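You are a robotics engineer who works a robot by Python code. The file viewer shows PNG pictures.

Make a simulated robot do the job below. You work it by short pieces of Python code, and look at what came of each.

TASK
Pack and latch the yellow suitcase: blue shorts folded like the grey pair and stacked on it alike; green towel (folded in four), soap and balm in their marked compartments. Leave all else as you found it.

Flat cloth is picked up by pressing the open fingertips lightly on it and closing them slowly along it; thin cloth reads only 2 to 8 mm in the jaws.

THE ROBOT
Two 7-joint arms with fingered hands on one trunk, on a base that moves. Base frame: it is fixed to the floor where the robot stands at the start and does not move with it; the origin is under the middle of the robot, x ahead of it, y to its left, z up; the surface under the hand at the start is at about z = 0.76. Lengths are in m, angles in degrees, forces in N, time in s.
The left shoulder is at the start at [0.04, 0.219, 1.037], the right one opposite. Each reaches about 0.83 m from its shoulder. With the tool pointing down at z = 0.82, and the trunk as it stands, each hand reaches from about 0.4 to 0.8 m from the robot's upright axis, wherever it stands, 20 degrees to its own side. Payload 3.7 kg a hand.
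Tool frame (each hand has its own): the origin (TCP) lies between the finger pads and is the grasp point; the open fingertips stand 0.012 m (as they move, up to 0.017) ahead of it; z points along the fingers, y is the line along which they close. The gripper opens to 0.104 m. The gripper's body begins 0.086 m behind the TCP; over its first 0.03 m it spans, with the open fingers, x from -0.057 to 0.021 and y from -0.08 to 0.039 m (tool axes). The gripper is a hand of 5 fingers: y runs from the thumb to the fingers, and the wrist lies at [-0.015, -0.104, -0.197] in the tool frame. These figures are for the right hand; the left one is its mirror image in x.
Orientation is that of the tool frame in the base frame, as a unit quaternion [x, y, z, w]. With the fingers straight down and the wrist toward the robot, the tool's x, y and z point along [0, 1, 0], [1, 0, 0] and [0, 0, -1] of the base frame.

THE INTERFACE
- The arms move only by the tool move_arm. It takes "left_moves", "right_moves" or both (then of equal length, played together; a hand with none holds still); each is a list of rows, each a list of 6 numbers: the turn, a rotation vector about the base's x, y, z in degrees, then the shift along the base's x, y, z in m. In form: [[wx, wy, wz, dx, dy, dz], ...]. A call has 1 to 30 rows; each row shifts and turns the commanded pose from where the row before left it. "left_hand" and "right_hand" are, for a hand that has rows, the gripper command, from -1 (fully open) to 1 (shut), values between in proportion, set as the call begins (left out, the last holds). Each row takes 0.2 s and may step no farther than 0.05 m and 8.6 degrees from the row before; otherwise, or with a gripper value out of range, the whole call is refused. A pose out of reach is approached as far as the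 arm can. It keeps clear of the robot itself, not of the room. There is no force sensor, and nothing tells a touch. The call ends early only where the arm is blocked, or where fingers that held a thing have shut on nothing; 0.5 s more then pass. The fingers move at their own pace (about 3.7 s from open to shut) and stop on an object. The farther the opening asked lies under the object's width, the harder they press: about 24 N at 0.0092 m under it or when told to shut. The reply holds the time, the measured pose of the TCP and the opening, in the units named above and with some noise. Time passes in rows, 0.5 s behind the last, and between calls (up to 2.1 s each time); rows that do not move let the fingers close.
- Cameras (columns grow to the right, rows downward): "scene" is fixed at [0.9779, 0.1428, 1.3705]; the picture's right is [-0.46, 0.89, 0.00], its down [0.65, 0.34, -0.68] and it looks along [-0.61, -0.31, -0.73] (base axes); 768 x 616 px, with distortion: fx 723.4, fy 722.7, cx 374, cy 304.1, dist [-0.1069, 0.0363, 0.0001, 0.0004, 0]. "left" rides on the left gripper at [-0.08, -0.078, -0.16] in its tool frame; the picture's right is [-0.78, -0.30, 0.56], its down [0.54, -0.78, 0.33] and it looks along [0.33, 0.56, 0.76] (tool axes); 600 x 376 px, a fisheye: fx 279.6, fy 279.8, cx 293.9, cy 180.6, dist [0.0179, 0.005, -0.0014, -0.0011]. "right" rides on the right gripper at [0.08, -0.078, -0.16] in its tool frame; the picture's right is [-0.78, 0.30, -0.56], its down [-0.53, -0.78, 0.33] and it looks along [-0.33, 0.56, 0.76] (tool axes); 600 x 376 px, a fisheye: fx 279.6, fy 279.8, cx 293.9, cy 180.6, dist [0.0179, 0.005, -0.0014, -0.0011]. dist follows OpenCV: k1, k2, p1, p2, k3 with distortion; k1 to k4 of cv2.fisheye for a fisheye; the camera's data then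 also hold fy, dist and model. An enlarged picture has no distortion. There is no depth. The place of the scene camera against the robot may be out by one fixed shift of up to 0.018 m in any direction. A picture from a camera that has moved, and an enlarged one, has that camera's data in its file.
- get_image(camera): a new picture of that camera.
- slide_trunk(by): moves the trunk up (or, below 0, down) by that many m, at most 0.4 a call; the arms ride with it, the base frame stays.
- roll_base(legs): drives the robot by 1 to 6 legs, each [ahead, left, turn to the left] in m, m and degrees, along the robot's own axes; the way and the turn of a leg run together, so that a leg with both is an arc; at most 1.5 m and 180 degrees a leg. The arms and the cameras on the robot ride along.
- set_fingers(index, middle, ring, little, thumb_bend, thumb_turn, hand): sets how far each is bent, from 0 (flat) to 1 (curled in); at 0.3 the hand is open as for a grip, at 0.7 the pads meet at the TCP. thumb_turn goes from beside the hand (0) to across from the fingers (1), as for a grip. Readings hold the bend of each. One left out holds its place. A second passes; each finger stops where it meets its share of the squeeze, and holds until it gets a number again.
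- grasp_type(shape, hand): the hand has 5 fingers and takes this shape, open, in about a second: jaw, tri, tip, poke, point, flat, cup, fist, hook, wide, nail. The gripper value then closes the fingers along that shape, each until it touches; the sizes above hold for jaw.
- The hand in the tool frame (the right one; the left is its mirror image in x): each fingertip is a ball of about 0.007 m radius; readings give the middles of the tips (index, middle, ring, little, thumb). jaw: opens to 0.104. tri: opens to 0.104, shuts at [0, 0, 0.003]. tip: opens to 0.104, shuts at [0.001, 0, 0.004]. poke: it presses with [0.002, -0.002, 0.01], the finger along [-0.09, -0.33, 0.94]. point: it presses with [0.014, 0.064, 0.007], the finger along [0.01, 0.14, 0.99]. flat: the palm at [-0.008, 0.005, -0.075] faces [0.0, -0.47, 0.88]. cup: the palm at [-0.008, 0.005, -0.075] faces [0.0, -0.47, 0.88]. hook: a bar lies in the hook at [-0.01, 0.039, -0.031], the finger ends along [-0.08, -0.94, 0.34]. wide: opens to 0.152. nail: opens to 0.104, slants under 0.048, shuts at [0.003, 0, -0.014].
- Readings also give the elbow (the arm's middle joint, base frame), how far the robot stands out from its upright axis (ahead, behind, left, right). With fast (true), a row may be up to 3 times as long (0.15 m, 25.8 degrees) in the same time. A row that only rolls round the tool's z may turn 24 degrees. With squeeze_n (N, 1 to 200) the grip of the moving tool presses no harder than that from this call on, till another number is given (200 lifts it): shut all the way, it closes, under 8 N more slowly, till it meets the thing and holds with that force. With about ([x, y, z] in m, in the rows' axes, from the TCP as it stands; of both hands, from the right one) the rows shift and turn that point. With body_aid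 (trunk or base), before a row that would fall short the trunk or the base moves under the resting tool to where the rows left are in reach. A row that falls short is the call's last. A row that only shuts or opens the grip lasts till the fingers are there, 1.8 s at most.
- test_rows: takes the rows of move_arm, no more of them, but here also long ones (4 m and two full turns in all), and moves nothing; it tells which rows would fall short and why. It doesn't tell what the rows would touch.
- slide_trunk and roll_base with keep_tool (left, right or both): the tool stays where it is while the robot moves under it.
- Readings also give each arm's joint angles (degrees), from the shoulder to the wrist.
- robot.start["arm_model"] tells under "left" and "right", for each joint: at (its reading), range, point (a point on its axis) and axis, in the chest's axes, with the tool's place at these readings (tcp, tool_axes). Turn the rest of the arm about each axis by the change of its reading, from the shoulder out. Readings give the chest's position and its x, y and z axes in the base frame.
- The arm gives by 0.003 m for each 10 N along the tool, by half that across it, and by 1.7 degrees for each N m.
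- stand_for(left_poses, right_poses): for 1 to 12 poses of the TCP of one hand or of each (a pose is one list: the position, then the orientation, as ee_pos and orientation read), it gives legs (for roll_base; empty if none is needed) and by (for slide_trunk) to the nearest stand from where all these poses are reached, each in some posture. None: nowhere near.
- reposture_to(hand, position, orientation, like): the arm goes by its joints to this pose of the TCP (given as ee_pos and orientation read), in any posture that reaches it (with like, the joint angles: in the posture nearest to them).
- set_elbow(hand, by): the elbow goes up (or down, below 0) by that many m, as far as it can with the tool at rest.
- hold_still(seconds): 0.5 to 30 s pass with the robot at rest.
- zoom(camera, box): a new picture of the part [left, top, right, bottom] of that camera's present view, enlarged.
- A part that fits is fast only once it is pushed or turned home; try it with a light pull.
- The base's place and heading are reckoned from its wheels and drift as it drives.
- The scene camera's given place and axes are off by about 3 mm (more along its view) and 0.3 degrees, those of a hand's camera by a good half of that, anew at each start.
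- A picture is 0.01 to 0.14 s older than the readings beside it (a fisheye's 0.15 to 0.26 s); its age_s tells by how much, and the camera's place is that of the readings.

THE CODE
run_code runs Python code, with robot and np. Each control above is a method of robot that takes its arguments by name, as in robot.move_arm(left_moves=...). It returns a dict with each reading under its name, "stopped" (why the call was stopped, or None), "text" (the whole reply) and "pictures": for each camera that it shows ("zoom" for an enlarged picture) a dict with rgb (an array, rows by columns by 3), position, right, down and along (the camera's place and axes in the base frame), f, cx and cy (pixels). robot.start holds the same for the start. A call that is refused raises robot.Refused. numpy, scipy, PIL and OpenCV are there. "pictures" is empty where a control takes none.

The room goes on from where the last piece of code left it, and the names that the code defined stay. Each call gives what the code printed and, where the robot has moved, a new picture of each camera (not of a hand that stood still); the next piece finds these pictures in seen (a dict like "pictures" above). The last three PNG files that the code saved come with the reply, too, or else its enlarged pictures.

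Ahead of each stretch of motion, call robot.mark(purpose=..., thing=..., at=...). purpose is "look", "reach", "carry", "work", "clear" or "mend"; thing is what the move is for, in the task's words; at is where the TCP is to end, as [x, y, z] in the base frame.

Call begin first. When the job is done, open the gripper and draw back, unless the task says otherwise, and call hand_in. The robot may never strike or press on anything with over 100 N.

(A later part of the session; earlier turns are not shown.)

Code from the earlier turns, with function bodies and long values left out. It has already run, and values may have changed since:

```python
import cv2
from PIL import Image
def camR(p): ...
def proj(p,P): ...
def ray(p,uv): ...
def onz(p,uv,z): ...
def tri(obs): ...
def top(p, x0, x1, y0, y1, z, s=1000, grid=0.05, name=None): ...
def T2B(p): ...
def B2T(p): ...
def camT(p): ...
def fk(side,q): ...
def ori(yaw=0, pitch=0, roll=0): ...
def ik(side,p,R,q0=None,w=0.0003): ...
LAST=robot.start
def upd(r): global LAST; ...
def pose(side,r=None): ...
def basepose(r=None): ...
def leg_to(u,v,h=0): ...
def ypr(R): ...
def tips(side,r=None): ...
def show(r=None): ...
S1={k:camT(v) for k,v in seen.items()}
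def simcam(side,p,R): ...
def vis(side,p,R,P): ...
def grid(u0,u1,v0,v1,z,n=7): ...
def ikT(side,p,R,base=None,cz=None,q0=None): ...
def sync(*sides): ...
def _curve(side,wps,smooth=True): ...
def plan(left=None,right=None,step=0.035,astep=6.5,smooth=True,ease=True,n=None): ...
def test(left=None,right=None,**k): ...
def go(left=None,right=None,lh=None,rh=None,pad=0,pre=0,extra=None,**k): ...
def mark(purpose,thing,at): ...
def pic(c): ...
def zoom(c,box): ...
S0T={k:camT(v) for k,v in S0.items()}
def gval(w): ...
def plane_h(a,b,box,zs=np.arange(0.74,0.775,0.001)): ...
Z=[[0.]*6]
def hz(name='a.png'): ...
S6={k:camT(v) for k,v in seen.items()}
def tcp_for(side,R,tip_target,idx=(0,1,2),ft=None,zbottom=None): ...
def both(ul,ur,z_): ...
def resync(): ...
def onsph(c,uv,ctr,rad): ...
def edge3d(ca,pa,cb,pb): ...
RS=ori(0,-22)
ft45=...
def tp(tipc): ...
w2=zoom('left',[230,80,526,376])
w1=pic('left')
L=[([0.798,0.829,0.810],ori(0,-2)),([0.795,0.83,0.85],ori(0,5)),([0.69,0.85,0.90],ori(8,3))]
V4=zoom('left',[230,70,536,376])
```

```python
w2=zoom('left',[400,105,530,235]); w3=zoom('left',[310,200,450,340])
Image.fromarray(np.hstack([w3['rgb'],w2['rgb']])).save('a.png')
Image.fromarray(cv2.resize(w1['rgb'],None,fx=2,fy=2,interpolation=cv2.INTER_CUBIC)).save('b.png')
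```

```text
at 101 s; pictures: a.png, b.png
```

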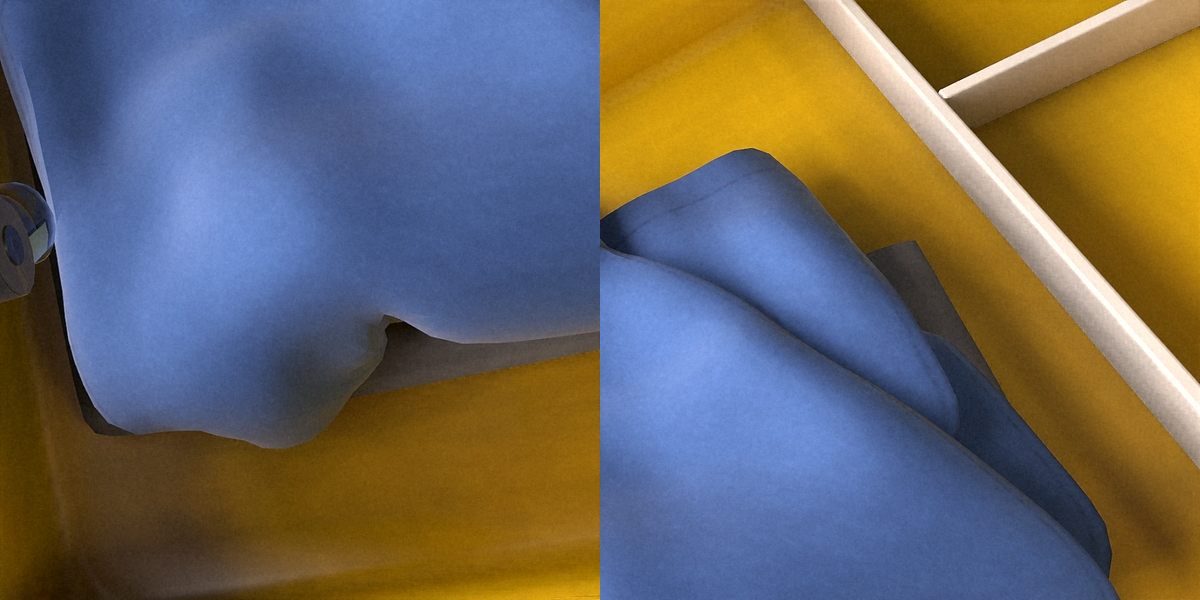

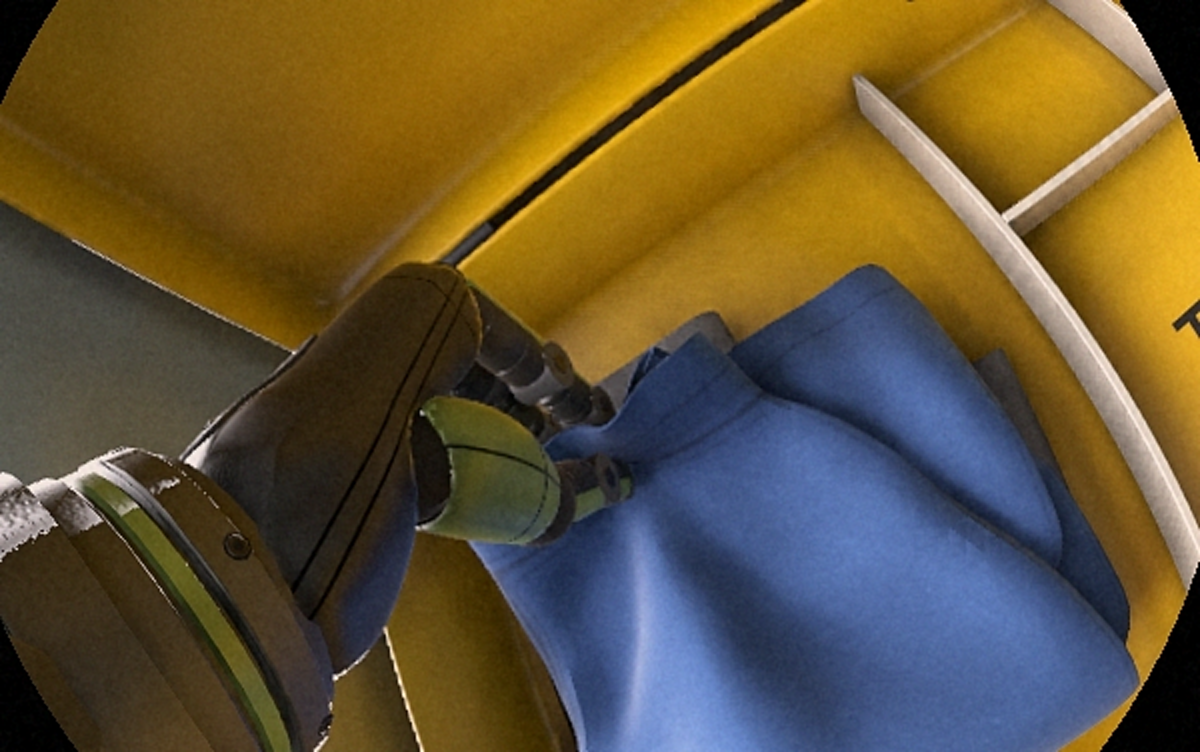

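```python
mark('work','blue shorts',[0.675,0.836,0.793])
L=[([0.676,0.838,0.84],ori(3,0)),([0.675,0.836,0.793],ori(0,0))]
r=go(L,step=0.018); show()
w2=zoom('left',[230,100,506,376])
mark('clear','blue shorts',[0.62,0.80,0.90])
L=[([0.672,0.836,0.85],ori(0,0)),([0.62,0.82,0.90],ori(12,0,6))]
r=go(L,step=0.03); show()
V5=zoom('left',[230,70,536,376]); Image.fromarray(np.hstack([w2['rgb'],V5['rgb']])).save('a.png')
top(V5,0.58,0.9,0.66,0.97,0.785,s=1900,grid=0.02,name='b.png')
```

```text
t 102.9 base [0.1921 0.2966 0.    ] chest z 1.0336
left [0.6739 0.8369 0.7963] [-0.   0.2  0. ] w 0.0385 bend [0.56, 0.56, 0.56, 0.55, 0.55, 1.0] q [37.3, 82.9, -38.5, 85.4, 84.6, -51.4, -0.2] elb [0.277  0.8312 1.003 ]
right [ 0.6254 -0.0262  0.8911] [35.7  0.  -0.3] w 0.0354 bend [0.56, 0.57, 0.56, 0.57, 0.57, 1.0] q [58.8, 80.0, -44.6, 113.7, 93.5, -68.4, -4.2] elb [ 0.2982 -0.2298  1.0111]
t 104.6 base [0.1921 0.2966 0.    ] chest z 1.0336
left [0.6186 0.8206 0.8998] [11.8  0.   5.9] w 0.036 bend [0.55, 0.56, 0.56, 0.55, 0.57, 1.0] q [42.7, 96.3, -34.8, 105.6, 76.1, -64.9, 25.4] elb [0.2292 0.8347 1.0631]
right [ 0.6258 -0.0257  0.8911] [35.7 -0.  -0.2] w 0.0354 bend [0.56, 0.57, 0.56, 0.57, 0.57, 1.0] q [58.8, 80.0, -44.6, 113.7, 93.5, -68.4, -4.2] elb [ 0.2982 -0.2298  1.0111]
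at 105 s; pictures: scene, left, a.png, b.png
```

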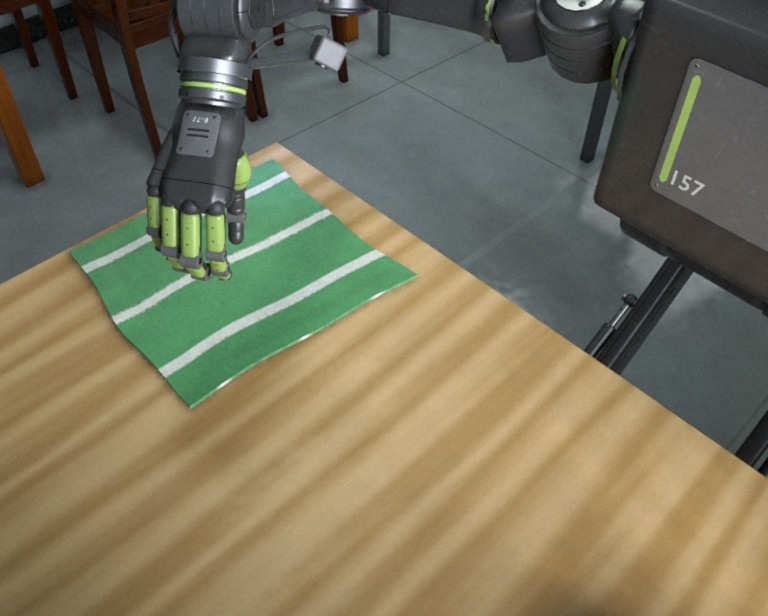

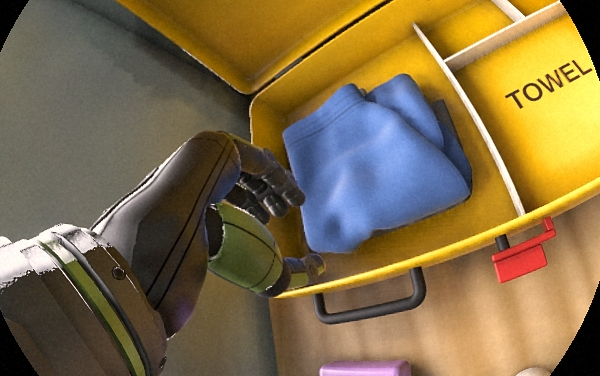

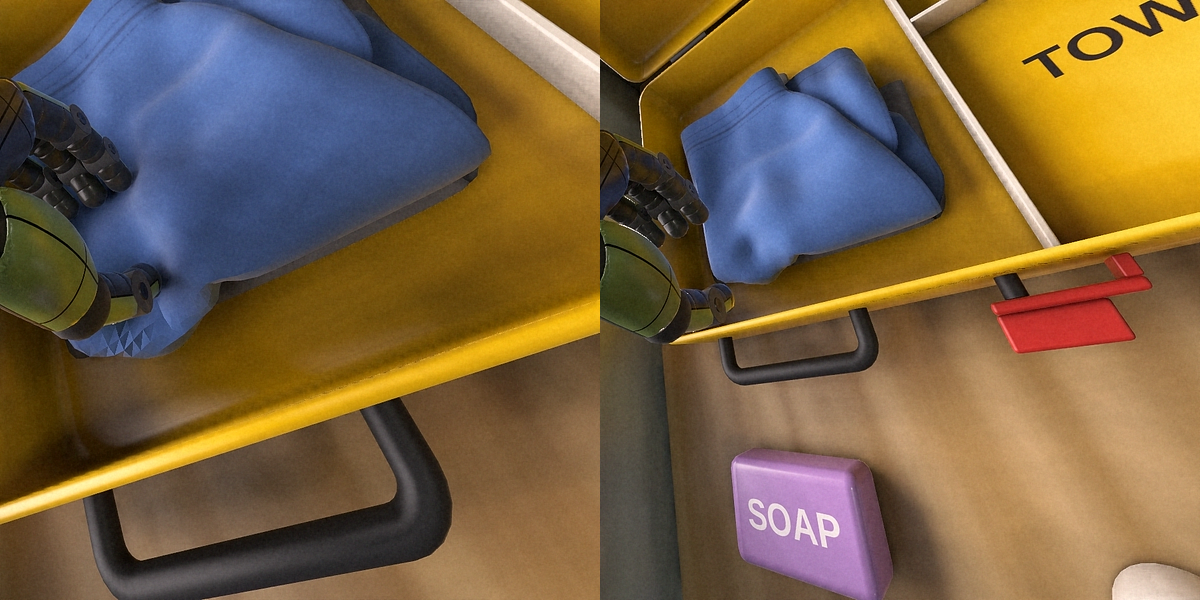

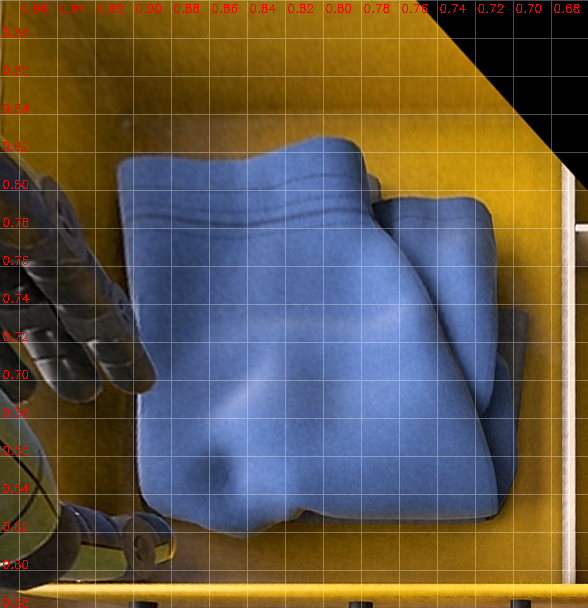

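```python
sc0=S0T['scene']
for k,uv in {'chair leg':(161,161),'orange leg':(33,183),'chair leg2':(252,120),'leg3':(345,82),'grey leg':(587,160),'grey leg2':(384,54)}.items(): print(k,onz(sc0,uv,0.0))
top(sc0,-1.2,1.0,-1.8,0.6,0.0,s=400,grid=0.2,name='a.png')
ks=zoom('scene',[50,130,450,430]); 
top(camT(S6['scene']) if False else S6['scene'],0.36,0.78,-0.33,0.1,0.766,s=2000,grid=0.02,name='b.png')
top(S1['right'],0.36,0.78,-0.33,0.1,0.758,s=2000,grid=0.02,name='c.png')
```

```text
chair leg [ 0.058  -1.4096  0.    ]
orange leg [ 0.4177 -1.6017  0.    ]
chair leg2 [-0.2992 -1.396   0.    ]
leg3 [-0.7017 -1.3641  0.    ]
grey leg [-0.9472 -0.4637  0.    ]
grey leg2 [-0.9562 -1.42    0.    ]
at 105 s; pictures: a.png, b.png, c.png
```

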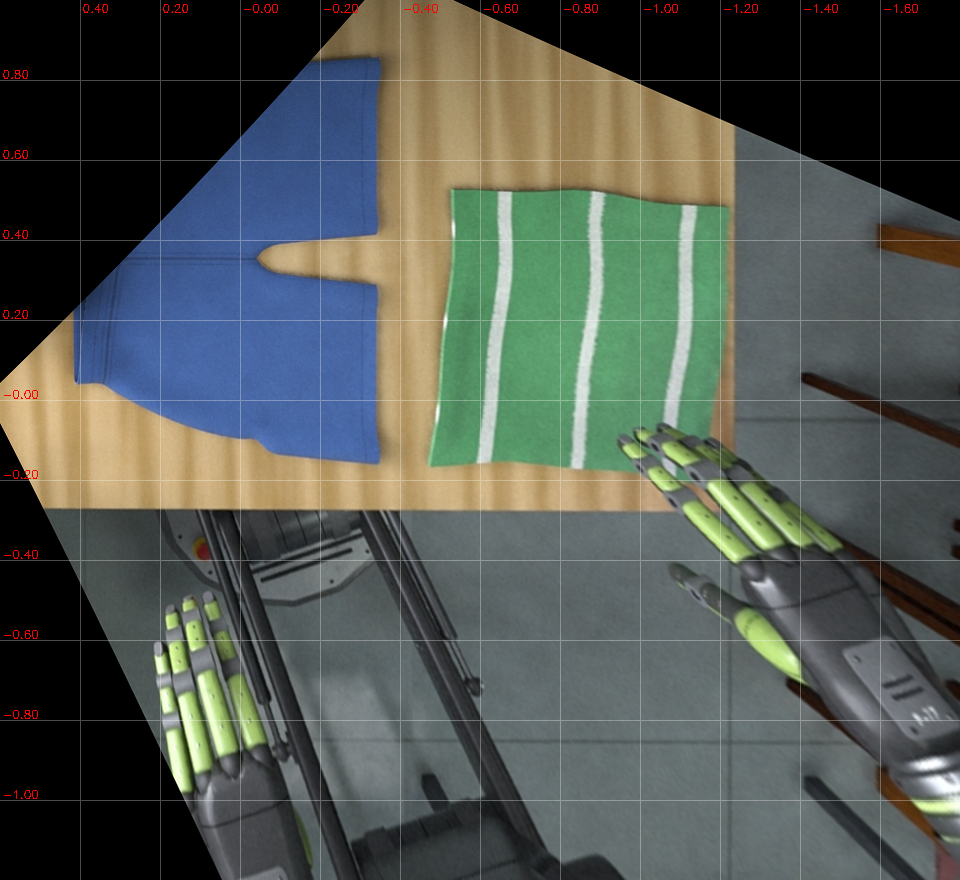

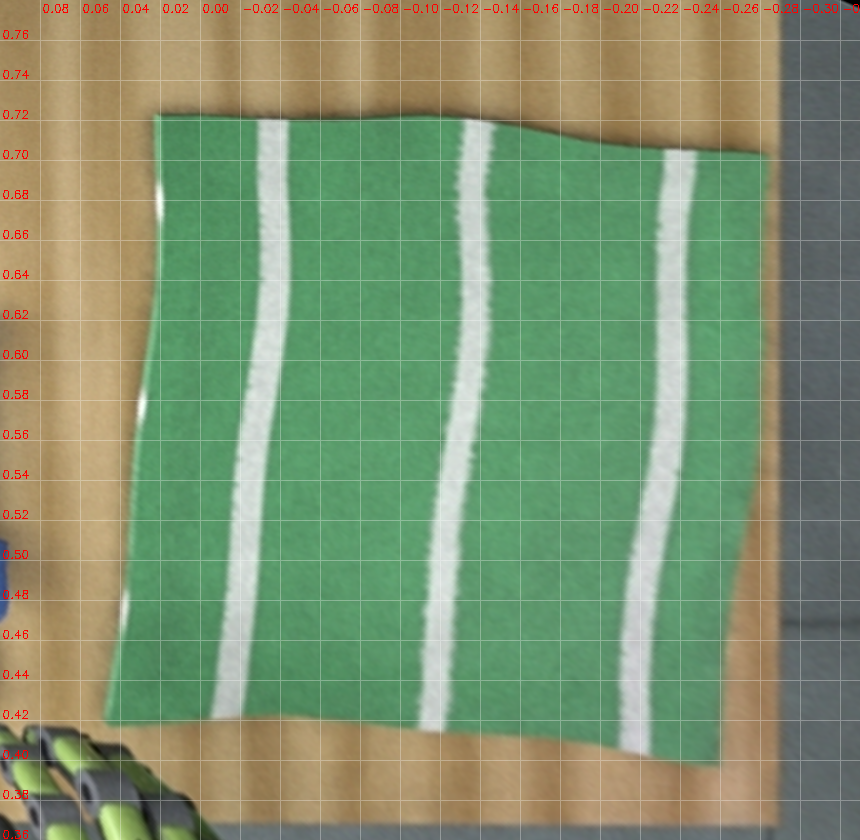

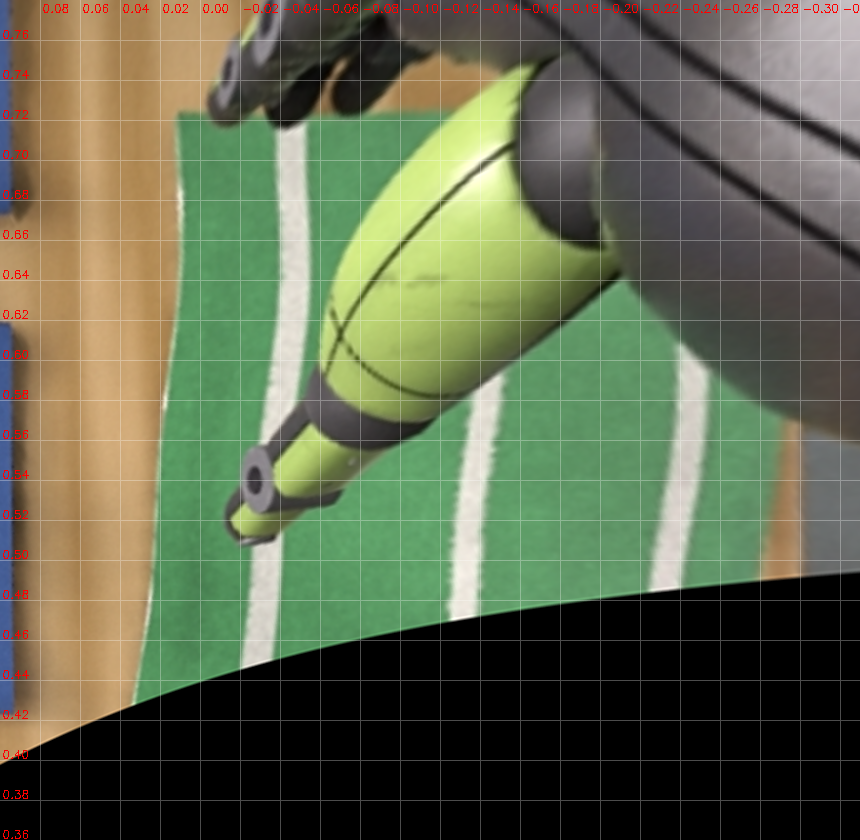

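```python
G1=grid(0.64,0.82,0.69,0.76,0.785,5)
for yaw in (10,25):
  for roll in (10,25):
    for v in (0.56,0.62):
      for u in (0.62,0.68):
        p=np.array([u,v,0.90]); R=ori(yaw,0,roll); print(yaw,roll,u,v,vis('left',p,R,G1).mean(),simcam('left',p,R)['position'],ikT('left',p,R)[:2])
```

```text
10 10 0.62 0.56 0.2 [0.561  0.4419 1.0444] (array([  68.,   55.,  -50.,  130.,   53., -112.,   61.]), np.float64(0.0))
10 10 0.68 0.56 0.36 [0.621  0.4419 1.0444] (array([  70.,   50.,  -53.,  117.,   48., -107.,   54.]), np.float64(0.0))
10 10 0.62 0.62 0.76 [0.561  0.5019 1.0444] (array([  62.,   66.,  -43.,  128.,   55., -103.,   52.]), np.float64(0.0))
10 10 0.68 0.62 0.56 [0.621  0.5019 1.0444] (array([  66.,   59.,  -48.,  115.,   51., -100.,   47.]), np.float64(0.0))
10 25 0.62 0.56 0.76 [0.5669 0.4087 1.012 ] (array([  93.,   51.,  -82.,  128.,   55., -113.,   67.]), np.float64(0.0))
10 25 0.68 0.56 0.76 [0.6269 0.4087 1.012 ] (array([  82.,   45.,  -70.,  114.,   45., -113.,   54.]), np.float64(0.0))
10 25 0.62 0.62 0.96 [0.5669 0.4687 1.012 ] (array([  75.,   60.,  -62.,  128.,   48., -113.,   52.]), np.float64(0.0))
10 25 0.68 0.62 0.96 [0.6269 0.4687 1.012 ] (array([  71.,   52.,  -56.,  115.,   40., -111.,   42.]), np.float64(0.0))
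25 10 0.62 0.56 0.56 [0.5936 0.4307 1.0444] (array([-30., 145.,  30., 127.,  81., -65.,  99.]), np.float64(0.0))
25 10 0.68 0.56 0.28 [0.6536 0.4307 1.0444] (array([  78.,   47.,  -63.,  113.,   49., -113.,   70.]), np.float64(0.0))
25 10 0.62 0.62 0.92 [0.5936 0.4907 1.0444] (array([-22., 140.,  17., 126.,  78., -58.,  91.]), np.float64(0.0))
25 10 0.68 0.62 0.8 [0.6536 0.4907 1.0444] (array([  69.,   54.,  -51.,  113.,   45., -111.,   59.]), np.float64(0.0))
25 25 0.62 0.56 0.92 [0.6079 0.4001 1.012 ] (array([-45., 145.,  47., 121.,  80., -88.,  92.]), np.float64(0.0))
25 25 0.68 0.56 0.88 [0.6679 0.4001 1.012 ] (array([  97.,   42.,  -90.,  108.,   57., -113.,   73.]), np.float64(0.0))
25 25 0.62 0.62 1.0 [0.6079 0.4601 1.012 ] (array([  99.,   57.,  -90.,  123.,   58., -113.,   73.]), np.float64(0.0))
25 25 0.68 0.62 1.0 [0.6679 0.4601 1.012 ] (array([  89.,   50.,  -79.,  109.,   49., -113.,   62.]), np.float64(0.0))
at 105 s; pictures: none, as the robot has not moved
```

```python
mark('reach','green towel',[0.70,-0.01,0.80])
L=[([0.65,0.62,0.90],ori(12,0,20))]
r=go(L,step=0.04,lh=gval(0.028)); show()
V6=zoom('left',[180,20,420,260])
c=pic('left'); uv=proj(c,[0.73,0.72,0.78])[0]; print(uv)
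V7=zoom('left',[uv[0]-55,uv[1]-55,uv[0]+55,uv[1]+55])
Image.fromarray(np.hstack([V6['rgb'],V7['rgb']])).save('a.png')
```

```text
t 106.6 base [0.1921 0.2966 0.    ] chest z 1.0344
left [0.6503 0.6204 0.8994] [12.1  0.1 20. ] w 0.0294 bend [0.59, 0.6, 0.6, 0.59, 0.58, 1.0] q [66.9, 56.0, -50.2, 122.1, 44.3, -112.7, 48.2] elb [0.413  0.7728 0.9719]
right [ 0.6264 -0.0263  0.8905] [35.7 -0.  -0.2] w 0.0354 bend [0.56, 0.57, 0.56, 0.57, 0.57, 1.0] q [58.7, 80.1, -44.7, 113.7, 93.4, -68.2, -4.2] elb [ 0.2982 -0.2298  1.0111]
[313.7618 198.3925]
at 107 s; pictures: scene, left, a.png
```

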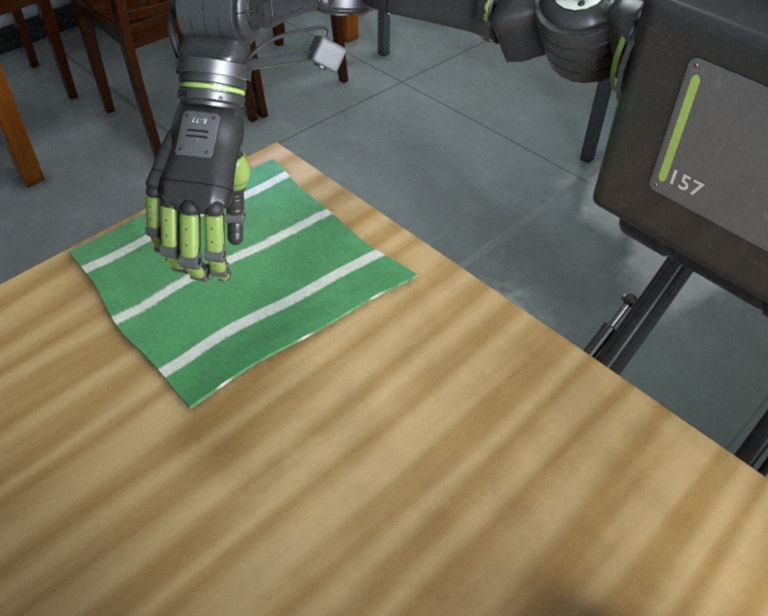

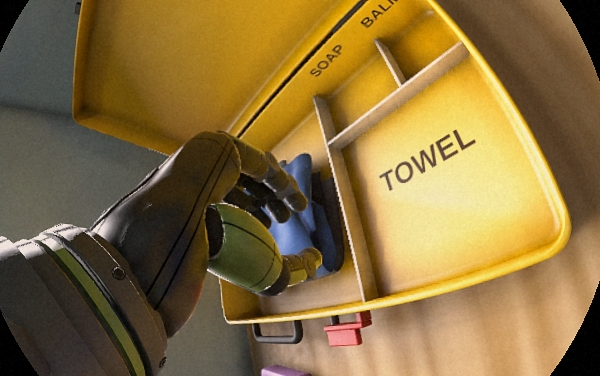

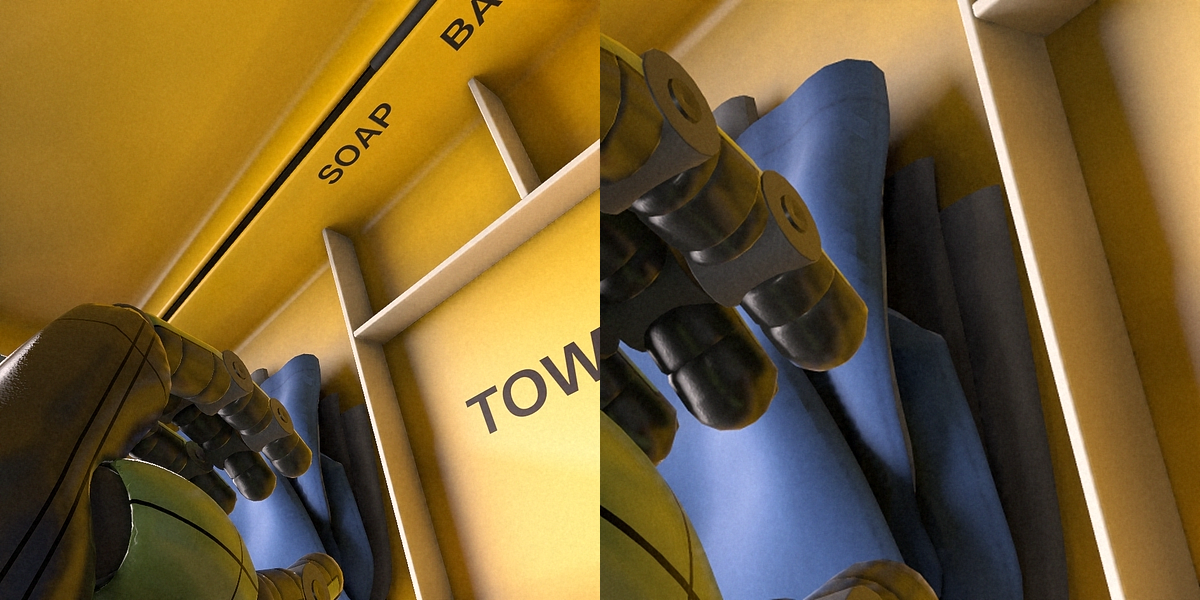

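```python
V8=zoom('left',[295,175,355,235]); 
im=np.clip((V8['rgb']/255.)**0.55*255,0,255).astype(np.uint8); Image.fromarray(im).save('a.png')
A=top(V7,0.62,0.83,0.66,0.80,0.775,s=3500,grid=0.01); B=top(V5,0.62,0.83,0.66,0.80,0.775,s=3500,grid=0.01); C=top(V4,0.62,0.83,0.66,0.80,0.775,s=3500,grid=0.01)
im=np.hstack([A,B,C]); Image.fromarray(np.clip((im/255.)**0.7*255,0,255).astype(np.uint8)).save('b.png')
for k,o in {'grey low corner':[(V7,(400,185)),(V5,(302,80)),(V4,(361,150))],'upper hem':[(V7,(270,62)),(V5,(245,48)),(V4,(295,111))],'junction':[(V6,(355,335)),(V5,(312,19)),(V4,(374,88))],'tuck':[(V7,(343,338)),(V5,(303,120))],'upper notch':[(V7,(315,490)),(V5,(294,146)),(V4,(380,228))]}.items(): print(k,*tri(o))
```

```text
grey low corner [0.7476 0.6901 0.7662] [0.0009 0.0011 0.0002]
upper hem [0.7971 0.7143 0.7778] [0.0015 0.0015 0.0015]
junction [0.7785 0.6661 0.7879] [0.0002 0.0004 0.0003]
tuck [0.7081 0.7034 0.7829] [0.0041 0.0041]
upper notch [0.6806 0.7148 0.7945] [0.0022 0.0013 0.0016]
at 107 s; pictures: a.png, b.png
```

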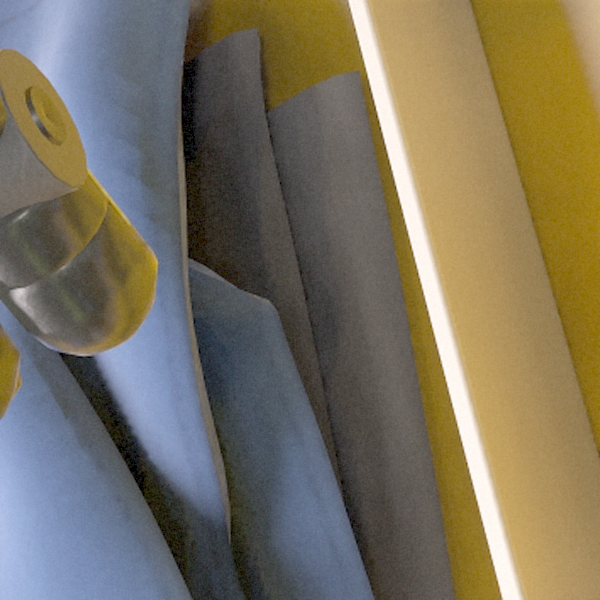

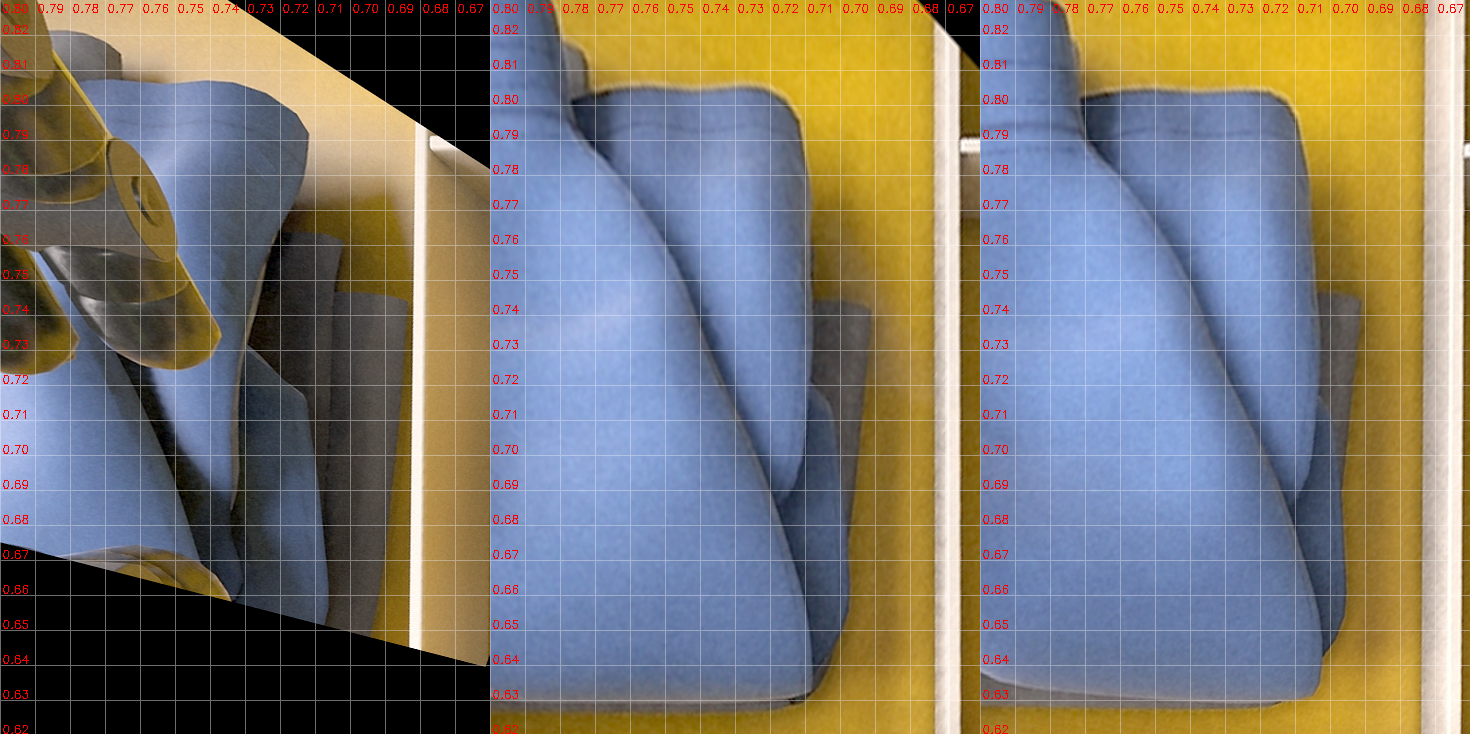

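```python
mark('mend','blue shorts',[0.77,0.74,0.80])
RS=ori(-90,-10)
L=[([0.66,0.68,0.89],ori(-40,-4,8)),([0.662,0.722,0.85],RS)]
test(L+[([0.662,0.75,0.79],RS),([0.76,0.745,0.81],RS)])
r=go(L,step=0.04,astep=7.5,lh=gval(0.05))
r=upd(robot.set_fingers(little=0.12,thumb_bend=0.05,hand='left')); show(); print(r['left_fingertips']); print(tips('left'))
V9=zoom('left',[200,100,420,320]); Image.fromarray(V9['rgb']).save('a.png')
```

```text
22 rows: left hand would fall short: row 22 (row 22: the arm is stretched; short by 0.007 m and 0.0 degrees; no clear posture reaches the last pose from here; it does with the base 0.1 m ahead and 0.0 to the left; it does with the tool turned by [7.0, -13.0, -2.0] degrees about the base axes; with body_aid the robot looks for a place from which the rows are in reach)
left fingertips at the last pose, as now bent (base frame): [[0.951, 0.438, 0.802], [0.967, 0.432, 0.802], [0.982, 0.426, 0.805], [0.995, 0.416, 0.817], [0.97, 0.475, 0.811]]
t 111.3 base [0.1921 0.2966 0.    ] chest z 1.0351
left [0.6619 0.7222 0.8495] [-90.   -9.9   0.1] w 0.094 bend [0.51, 0.5, 0.51, 0.14, 0.0, 1.0] q [67.1, 60.6, -47.1, 70.6, 99.2, -103.7, -79.4] elb [0.3941 0.7873 0.9831]
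right [ 0.6265 -0.026   0.8906] [35.7 -0.  -0.2] w 0.0354 bend [0.56, 0.57, 0.56, 0.57, 0.57, 1.0] q [58.6, 80.1, -44.7, 113.7, 93.4, -68.2, -4.2] elb [ 0.2981 -0.2297  1.0121]
[[-0.006, 0.0316, 0.0034], [0.0116, 0.0329, 0.0033], [0.0274, 0.0315, -0.0005], [0.0488, 0.0675, -0.0272], [0.0058, -0.0765, -0.0073]]
[[0.6559 0.6916 0.8407]
 [0.6735 0.6903 0.8406]
 [0.6893 0.691  0.8446]
 [0.7107 0.651  0.8647]
 [0.6677 0.7963 0.8699]]
at 111 s; pictures: scene, left, a.png
```

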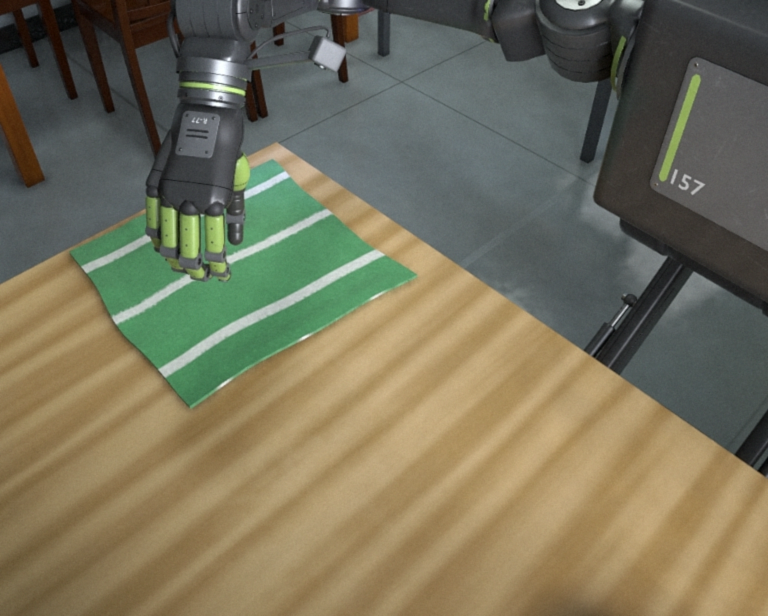

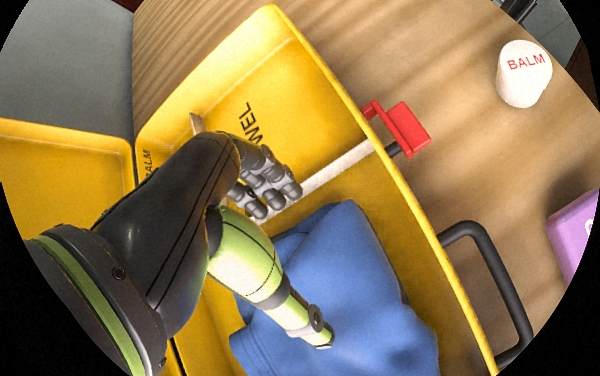

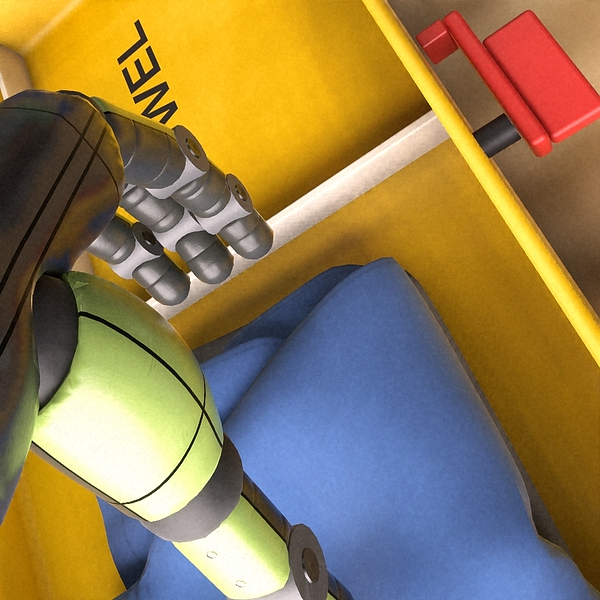

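```python
top(V9,0.58,0.80,0.62,0.80,0.785,s=3500,grid=0.01,name='a.png')
FT=np.array(LAST['left_fingertips'])
def tp2(tipc,R): return (np.array(tipc)-(FT[:2]@R.T).mean(0),R)
P1=[tp2([0.668,0.689,0.805],ori(-90,-5)),tp2([0.668,0.691,0.781],ori(-90,-4))]
P2=[tp2([0.668,0.708,0.781],ori(-90,-12)),tp2([0.67,0.728,0.784],ori(-88,-20))]
P3=[tp2([0.70,0.728,0.795],ori(-80,-20)),tp2([0.745,0.718,0.80],ori(-68,-16)),tp2([0.775,0.70,0.803],ori(-60,-12))]
test(P1+P2+P3)
for p_,R_ in P1+P2+P3: print(p_,ikT('left',p_,R_)[:2],(FT@R_.T+p_)[[2,3,4]].round(3).tolist())
```

```text
10 rows: every row is in reach
left fingertips at the last pose, as now bent (base frame): [[0.954, 0.406, 0.802], [0.97, 0.408, 0.801], [0.986, 0.411, 0.806], [1.015, 0.375, 0.824], [0.946, 0.51, 0.835]]
[0.6652 0.7208 0.8111] (array([  62.,   59.,  -47.,   65.,  102., -100.,  -85.]), np.float64(0.0)) [[0.693, 0.689, 0.809], [0.714, 0.651, 0.832], [0.671, 0.796, 0.825]]
[0.6652 0.7229 0.7866] (array([ 60.,  59., -47.,  63., 102., -98., -88.]), np.float64(0.0)) [[0.693, 0.691, 0.785], [0.714, 0.654, 0.809], [0.671, 0.799, 0.799]]
[0.6652 0.7388 0.791 ] (array([ 62.,  60., -49.,  66.,  96., -98., -86.]), np.float64(0.0)) [[0.693, 0.708, 0.785], [0.714, 0.667, 0.804], [0.671, 0.812, 0.814]]
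[0.6662 0.757  0.7982] (array([ 64.,  60., -51.,  69.,  90., -98., -82.]), np.float64(0.0)) [[0.695, 0.728, 0.788], [0.717, 0.686, 0.801], [0.67, 0.827, 0.831]]
[0.6922 0.7562 0.8092] (array([ 69.,  56., -52.,  62.,  87., -98., -77.]), np.float64(0.0)) [[0.724, 0.732, 0.799], [0.753, 0.693, 0.812], [0.686, 0.826, 0.842]]
[0.7311 0.7448 0.8121] (array([ 73.,  50., -53.,  50.,  86., -94., -71.]), np.float64(0.0)) [[0.768, 0.727, 0.804], [0.803, 0.696, 0.82], [0.71, 0.813, 0.84]]
[0.7572 0.7253 0.813 ] (array([ 74.,  47., -52.,  47.,  86., -90., -64.]), np.float64(0.0)) [[0.796, 0.712, 0.807], [0.835, 0.688, 0.826], [0.726, 0.792, 0.836]]
at 111 s; pictures: scene, a.png
```

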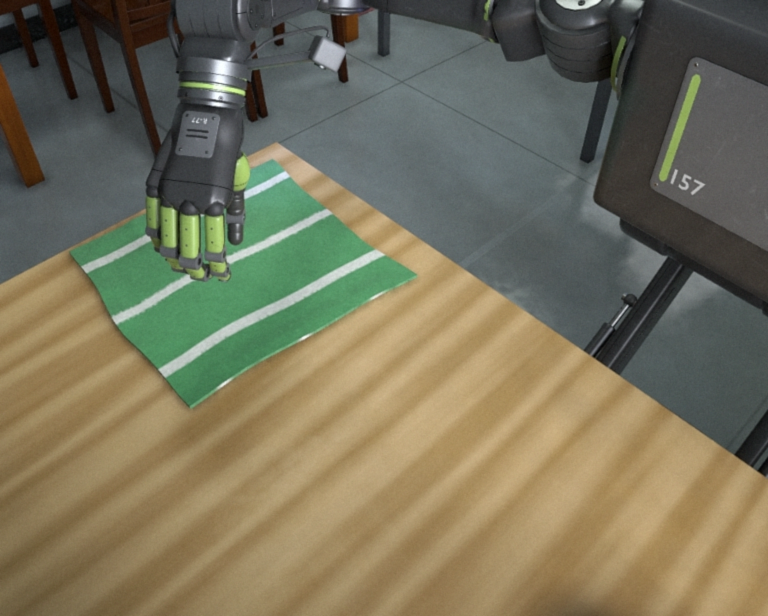

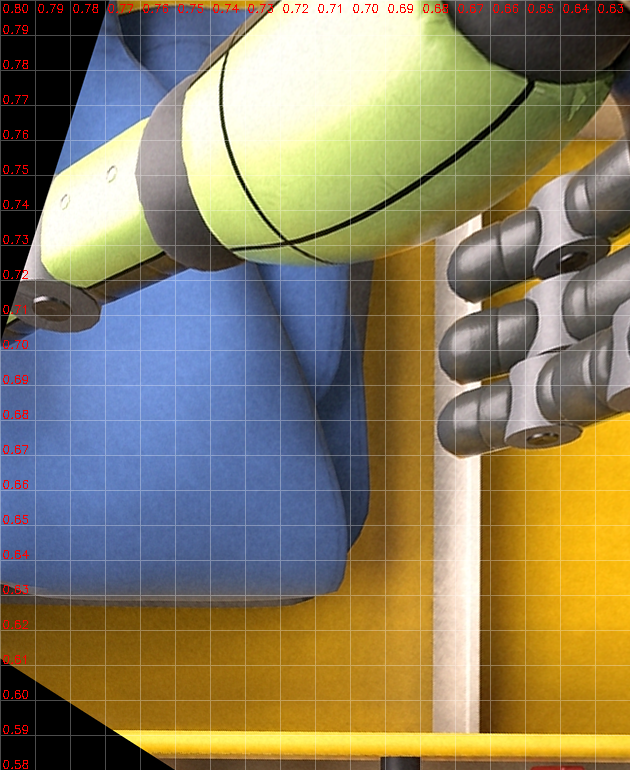

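```python
P1=[tp2([0.668,0.686,0.805],ori(-90,-4)),tp2([0.668,0.688,0.781],ori(-90,-2))]
P2=[tp2([0.668,0.704,0.780],ori(-90,-11)),tp2([0.67,0.725,0.783],ori(-88,-20))]
r=go(P1,step=0.014); 
w1=zoom('left',[220,110,420,310])
r=go(P2,step=0.009,astep=4); show(); print(tips('left'))
w2=zoom('left',[220,110,420,310]); Image.fromarray(np.hstack([w1['rgb'],w2['rgb']])).save('a.png')
```

```text
t 114.6 base [0.1921 0.2965 0.    ] chest z 1.0345
left [0.6665 0.751  0.7972] [-88.4 -19.7  -0. ] w 0.0958 bend [0.49, 0.45, 0.51, 0.12, 0.0, 1.0] q [64.4, 60.9, -52.1, 70.8, 90.8, -97.7, -81.2] elb [0.3894 0.7879 0.9739]
right [ 0.6263 -0.027   0.8901] [35.7 -0.  -0.2] w 0.0354 bend [0.56, 0.57, 0.56, 0.57, 0.57, 1.0] q [58.7, 80.1, -44.7, 113.7, 93.4, -68.2, -4.2] elb [ 0.2981 -0.2297  1.0121]
[[0.6616 0.7211 0.7812]
 [0.6788 0.7153 0.7789]
 [0.6947 0.7219 0.7871]
 [0.7179 0.6766 0.8012]
 [0.6704 0.8207 0.8298]]
at 115 s; pictures: scene, left, a.png
```

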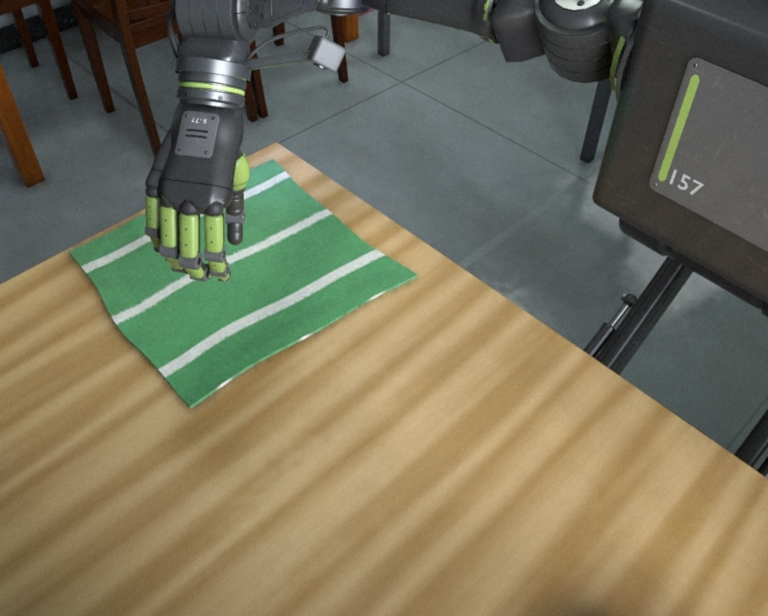

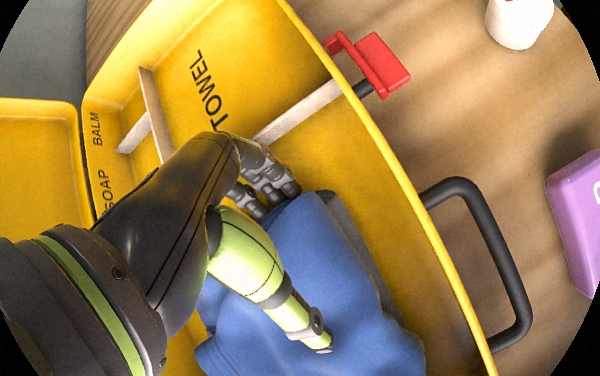

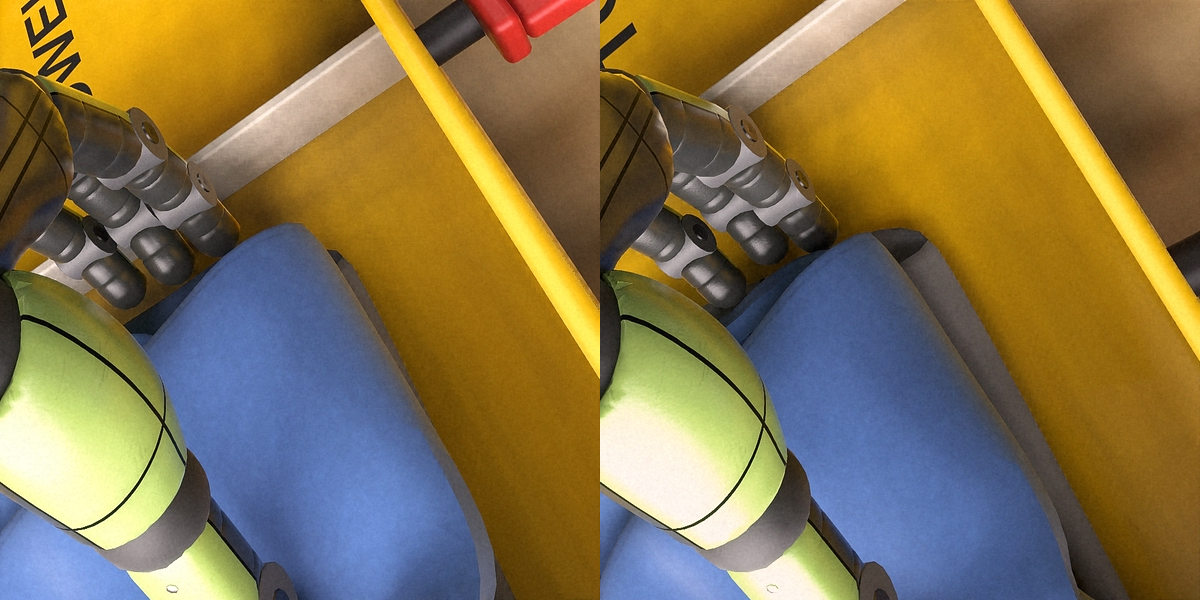

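```python
c=pic('left'); w3=zoom('left',[190,120,446,376])
A=top(w3,0.58,0.84,0.64,0.95,0.775,s=2000,grid=0.02); B=top(V5,0.58,0.84,0.64,0.95,0.775,s=2000,grid=0.02)
Image.fromarray(np.hstack([A,B])).save('a.png')
w4=zoom('left',[250,160,350,260]); Image.fromarray(np.hstack([w3['rgb'],np.clip((w4['rgb']/255.)**0.65*255,0,255).astype(np.uint8)])).save('b.png')
```

```text
at 115 s; pictures: a.png, b.png
```

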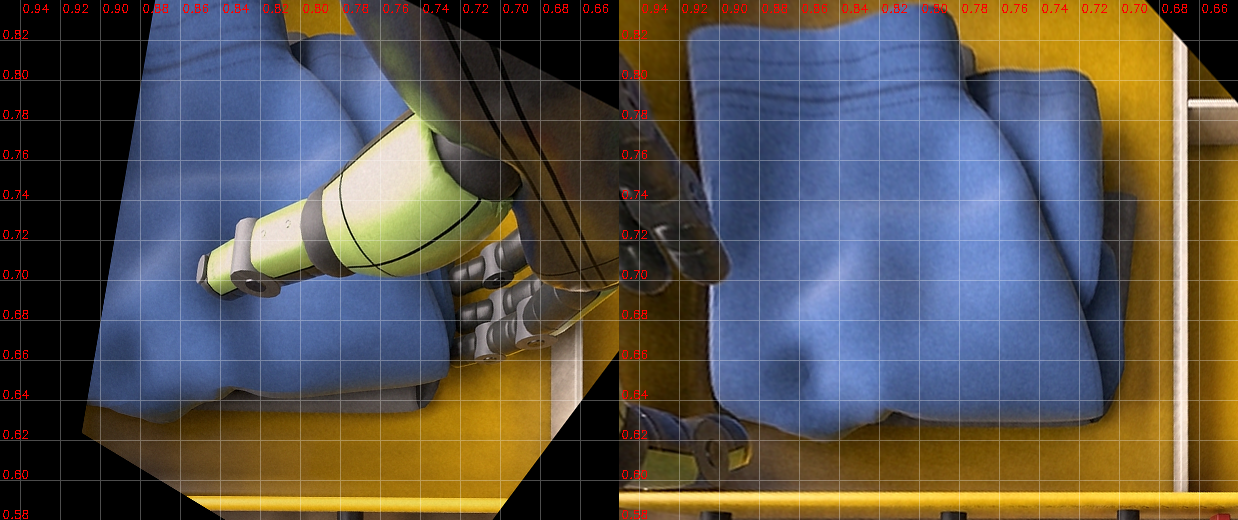

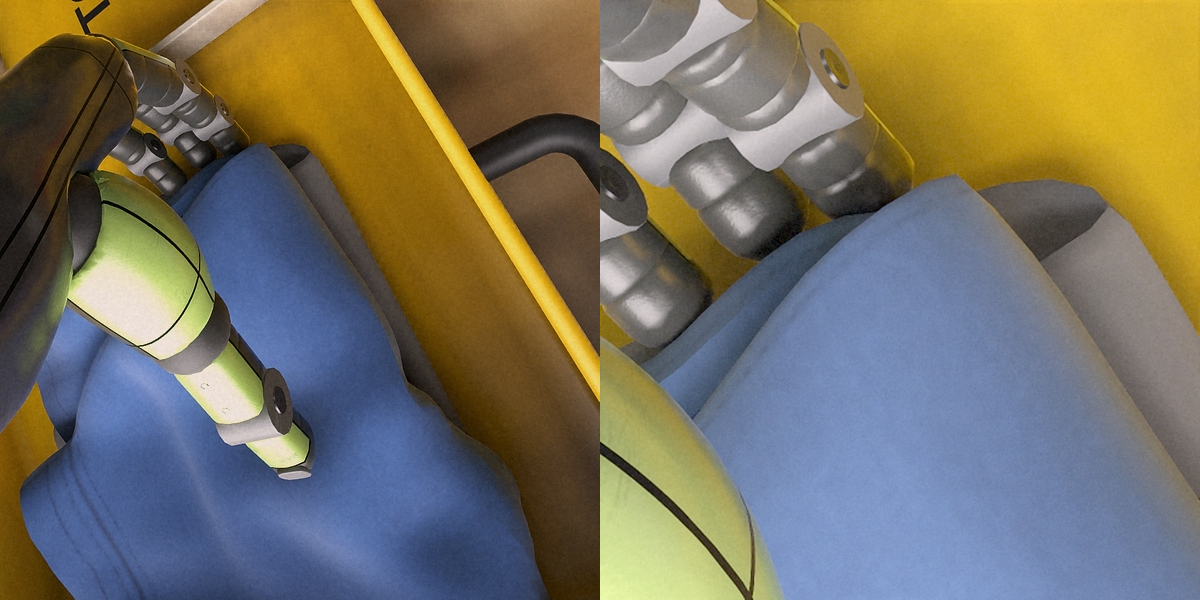

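```python
ft36=np.array([[-0.006,0.0245,0.0037],[0.011,0.0248,0.004],[0.027,0.026,0.0],[0.042,0.028,-0.012],[0,-0.0255,0.002]])
def tp3(tipc,R,ft=ft36): return (np.array(tipc)-(ft[:2]@R.T).mean(0),R)
RS=ori(-90,-11)
mark('mend','blue shorts',[0.70,0.735,0.80])
P=[tp3([0.678,0.700,0.806],ori(-90,-16)),tp3([0.695,0.704,0.806],RS)]
r=go(P,step=0.012,lh=gval(0.036),pad=4); show(); print(tips('left'))
w3=zoom('left',[190,120,446,376]); w4=zoom('left',[250,170,370,290])
top(w3,0.60,0.84,0.66,0.86,0.783,s=2500,grid=0.01,name='a.png')
Image.fromarray(np.hstack([w3['rgb'],np.clip((w4['rgb']/255.)**0.75*255,0,255).astype(np.uint8)])).save('b.png')
```

```text
t 117.3 base [0.1921 0.2966 0.    ] chest z 1.0346
left [0.6925 0.7277 0.8133] [-90.1 -10.9  -0.2] w 0.0367 bend [0.56, 0.57, 0.56, 0.56, 0.56, 1.0] q [68.1, 54.6, -49.9, 60.1, 94.4, -101.6, -85.7] elb [0.42   0.7677 0.974 ]
right [ 0.6264 -0.0261  0.8905] [35.7 -0.  -0.2] w 0.0354 bend [0.56, 0.57, 0.56, 0.57, 0.57, 1.0] q [58.7, 80.1, -44.7, 113.7, 93.4, -68.2, -4.2] elb [ 0.2981 -0.2297  1.0121]
[[0.6857 0.7038 0.8044]
 [0.7031 0.7035 0.8057]
 [0.7202 0.703  0.8096]
 [0.7352 0.6985 0.8198]
 [0.6932 0.7544 0.8148]]
at 117 s; pictures: scene, left, a.png, b.png
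```

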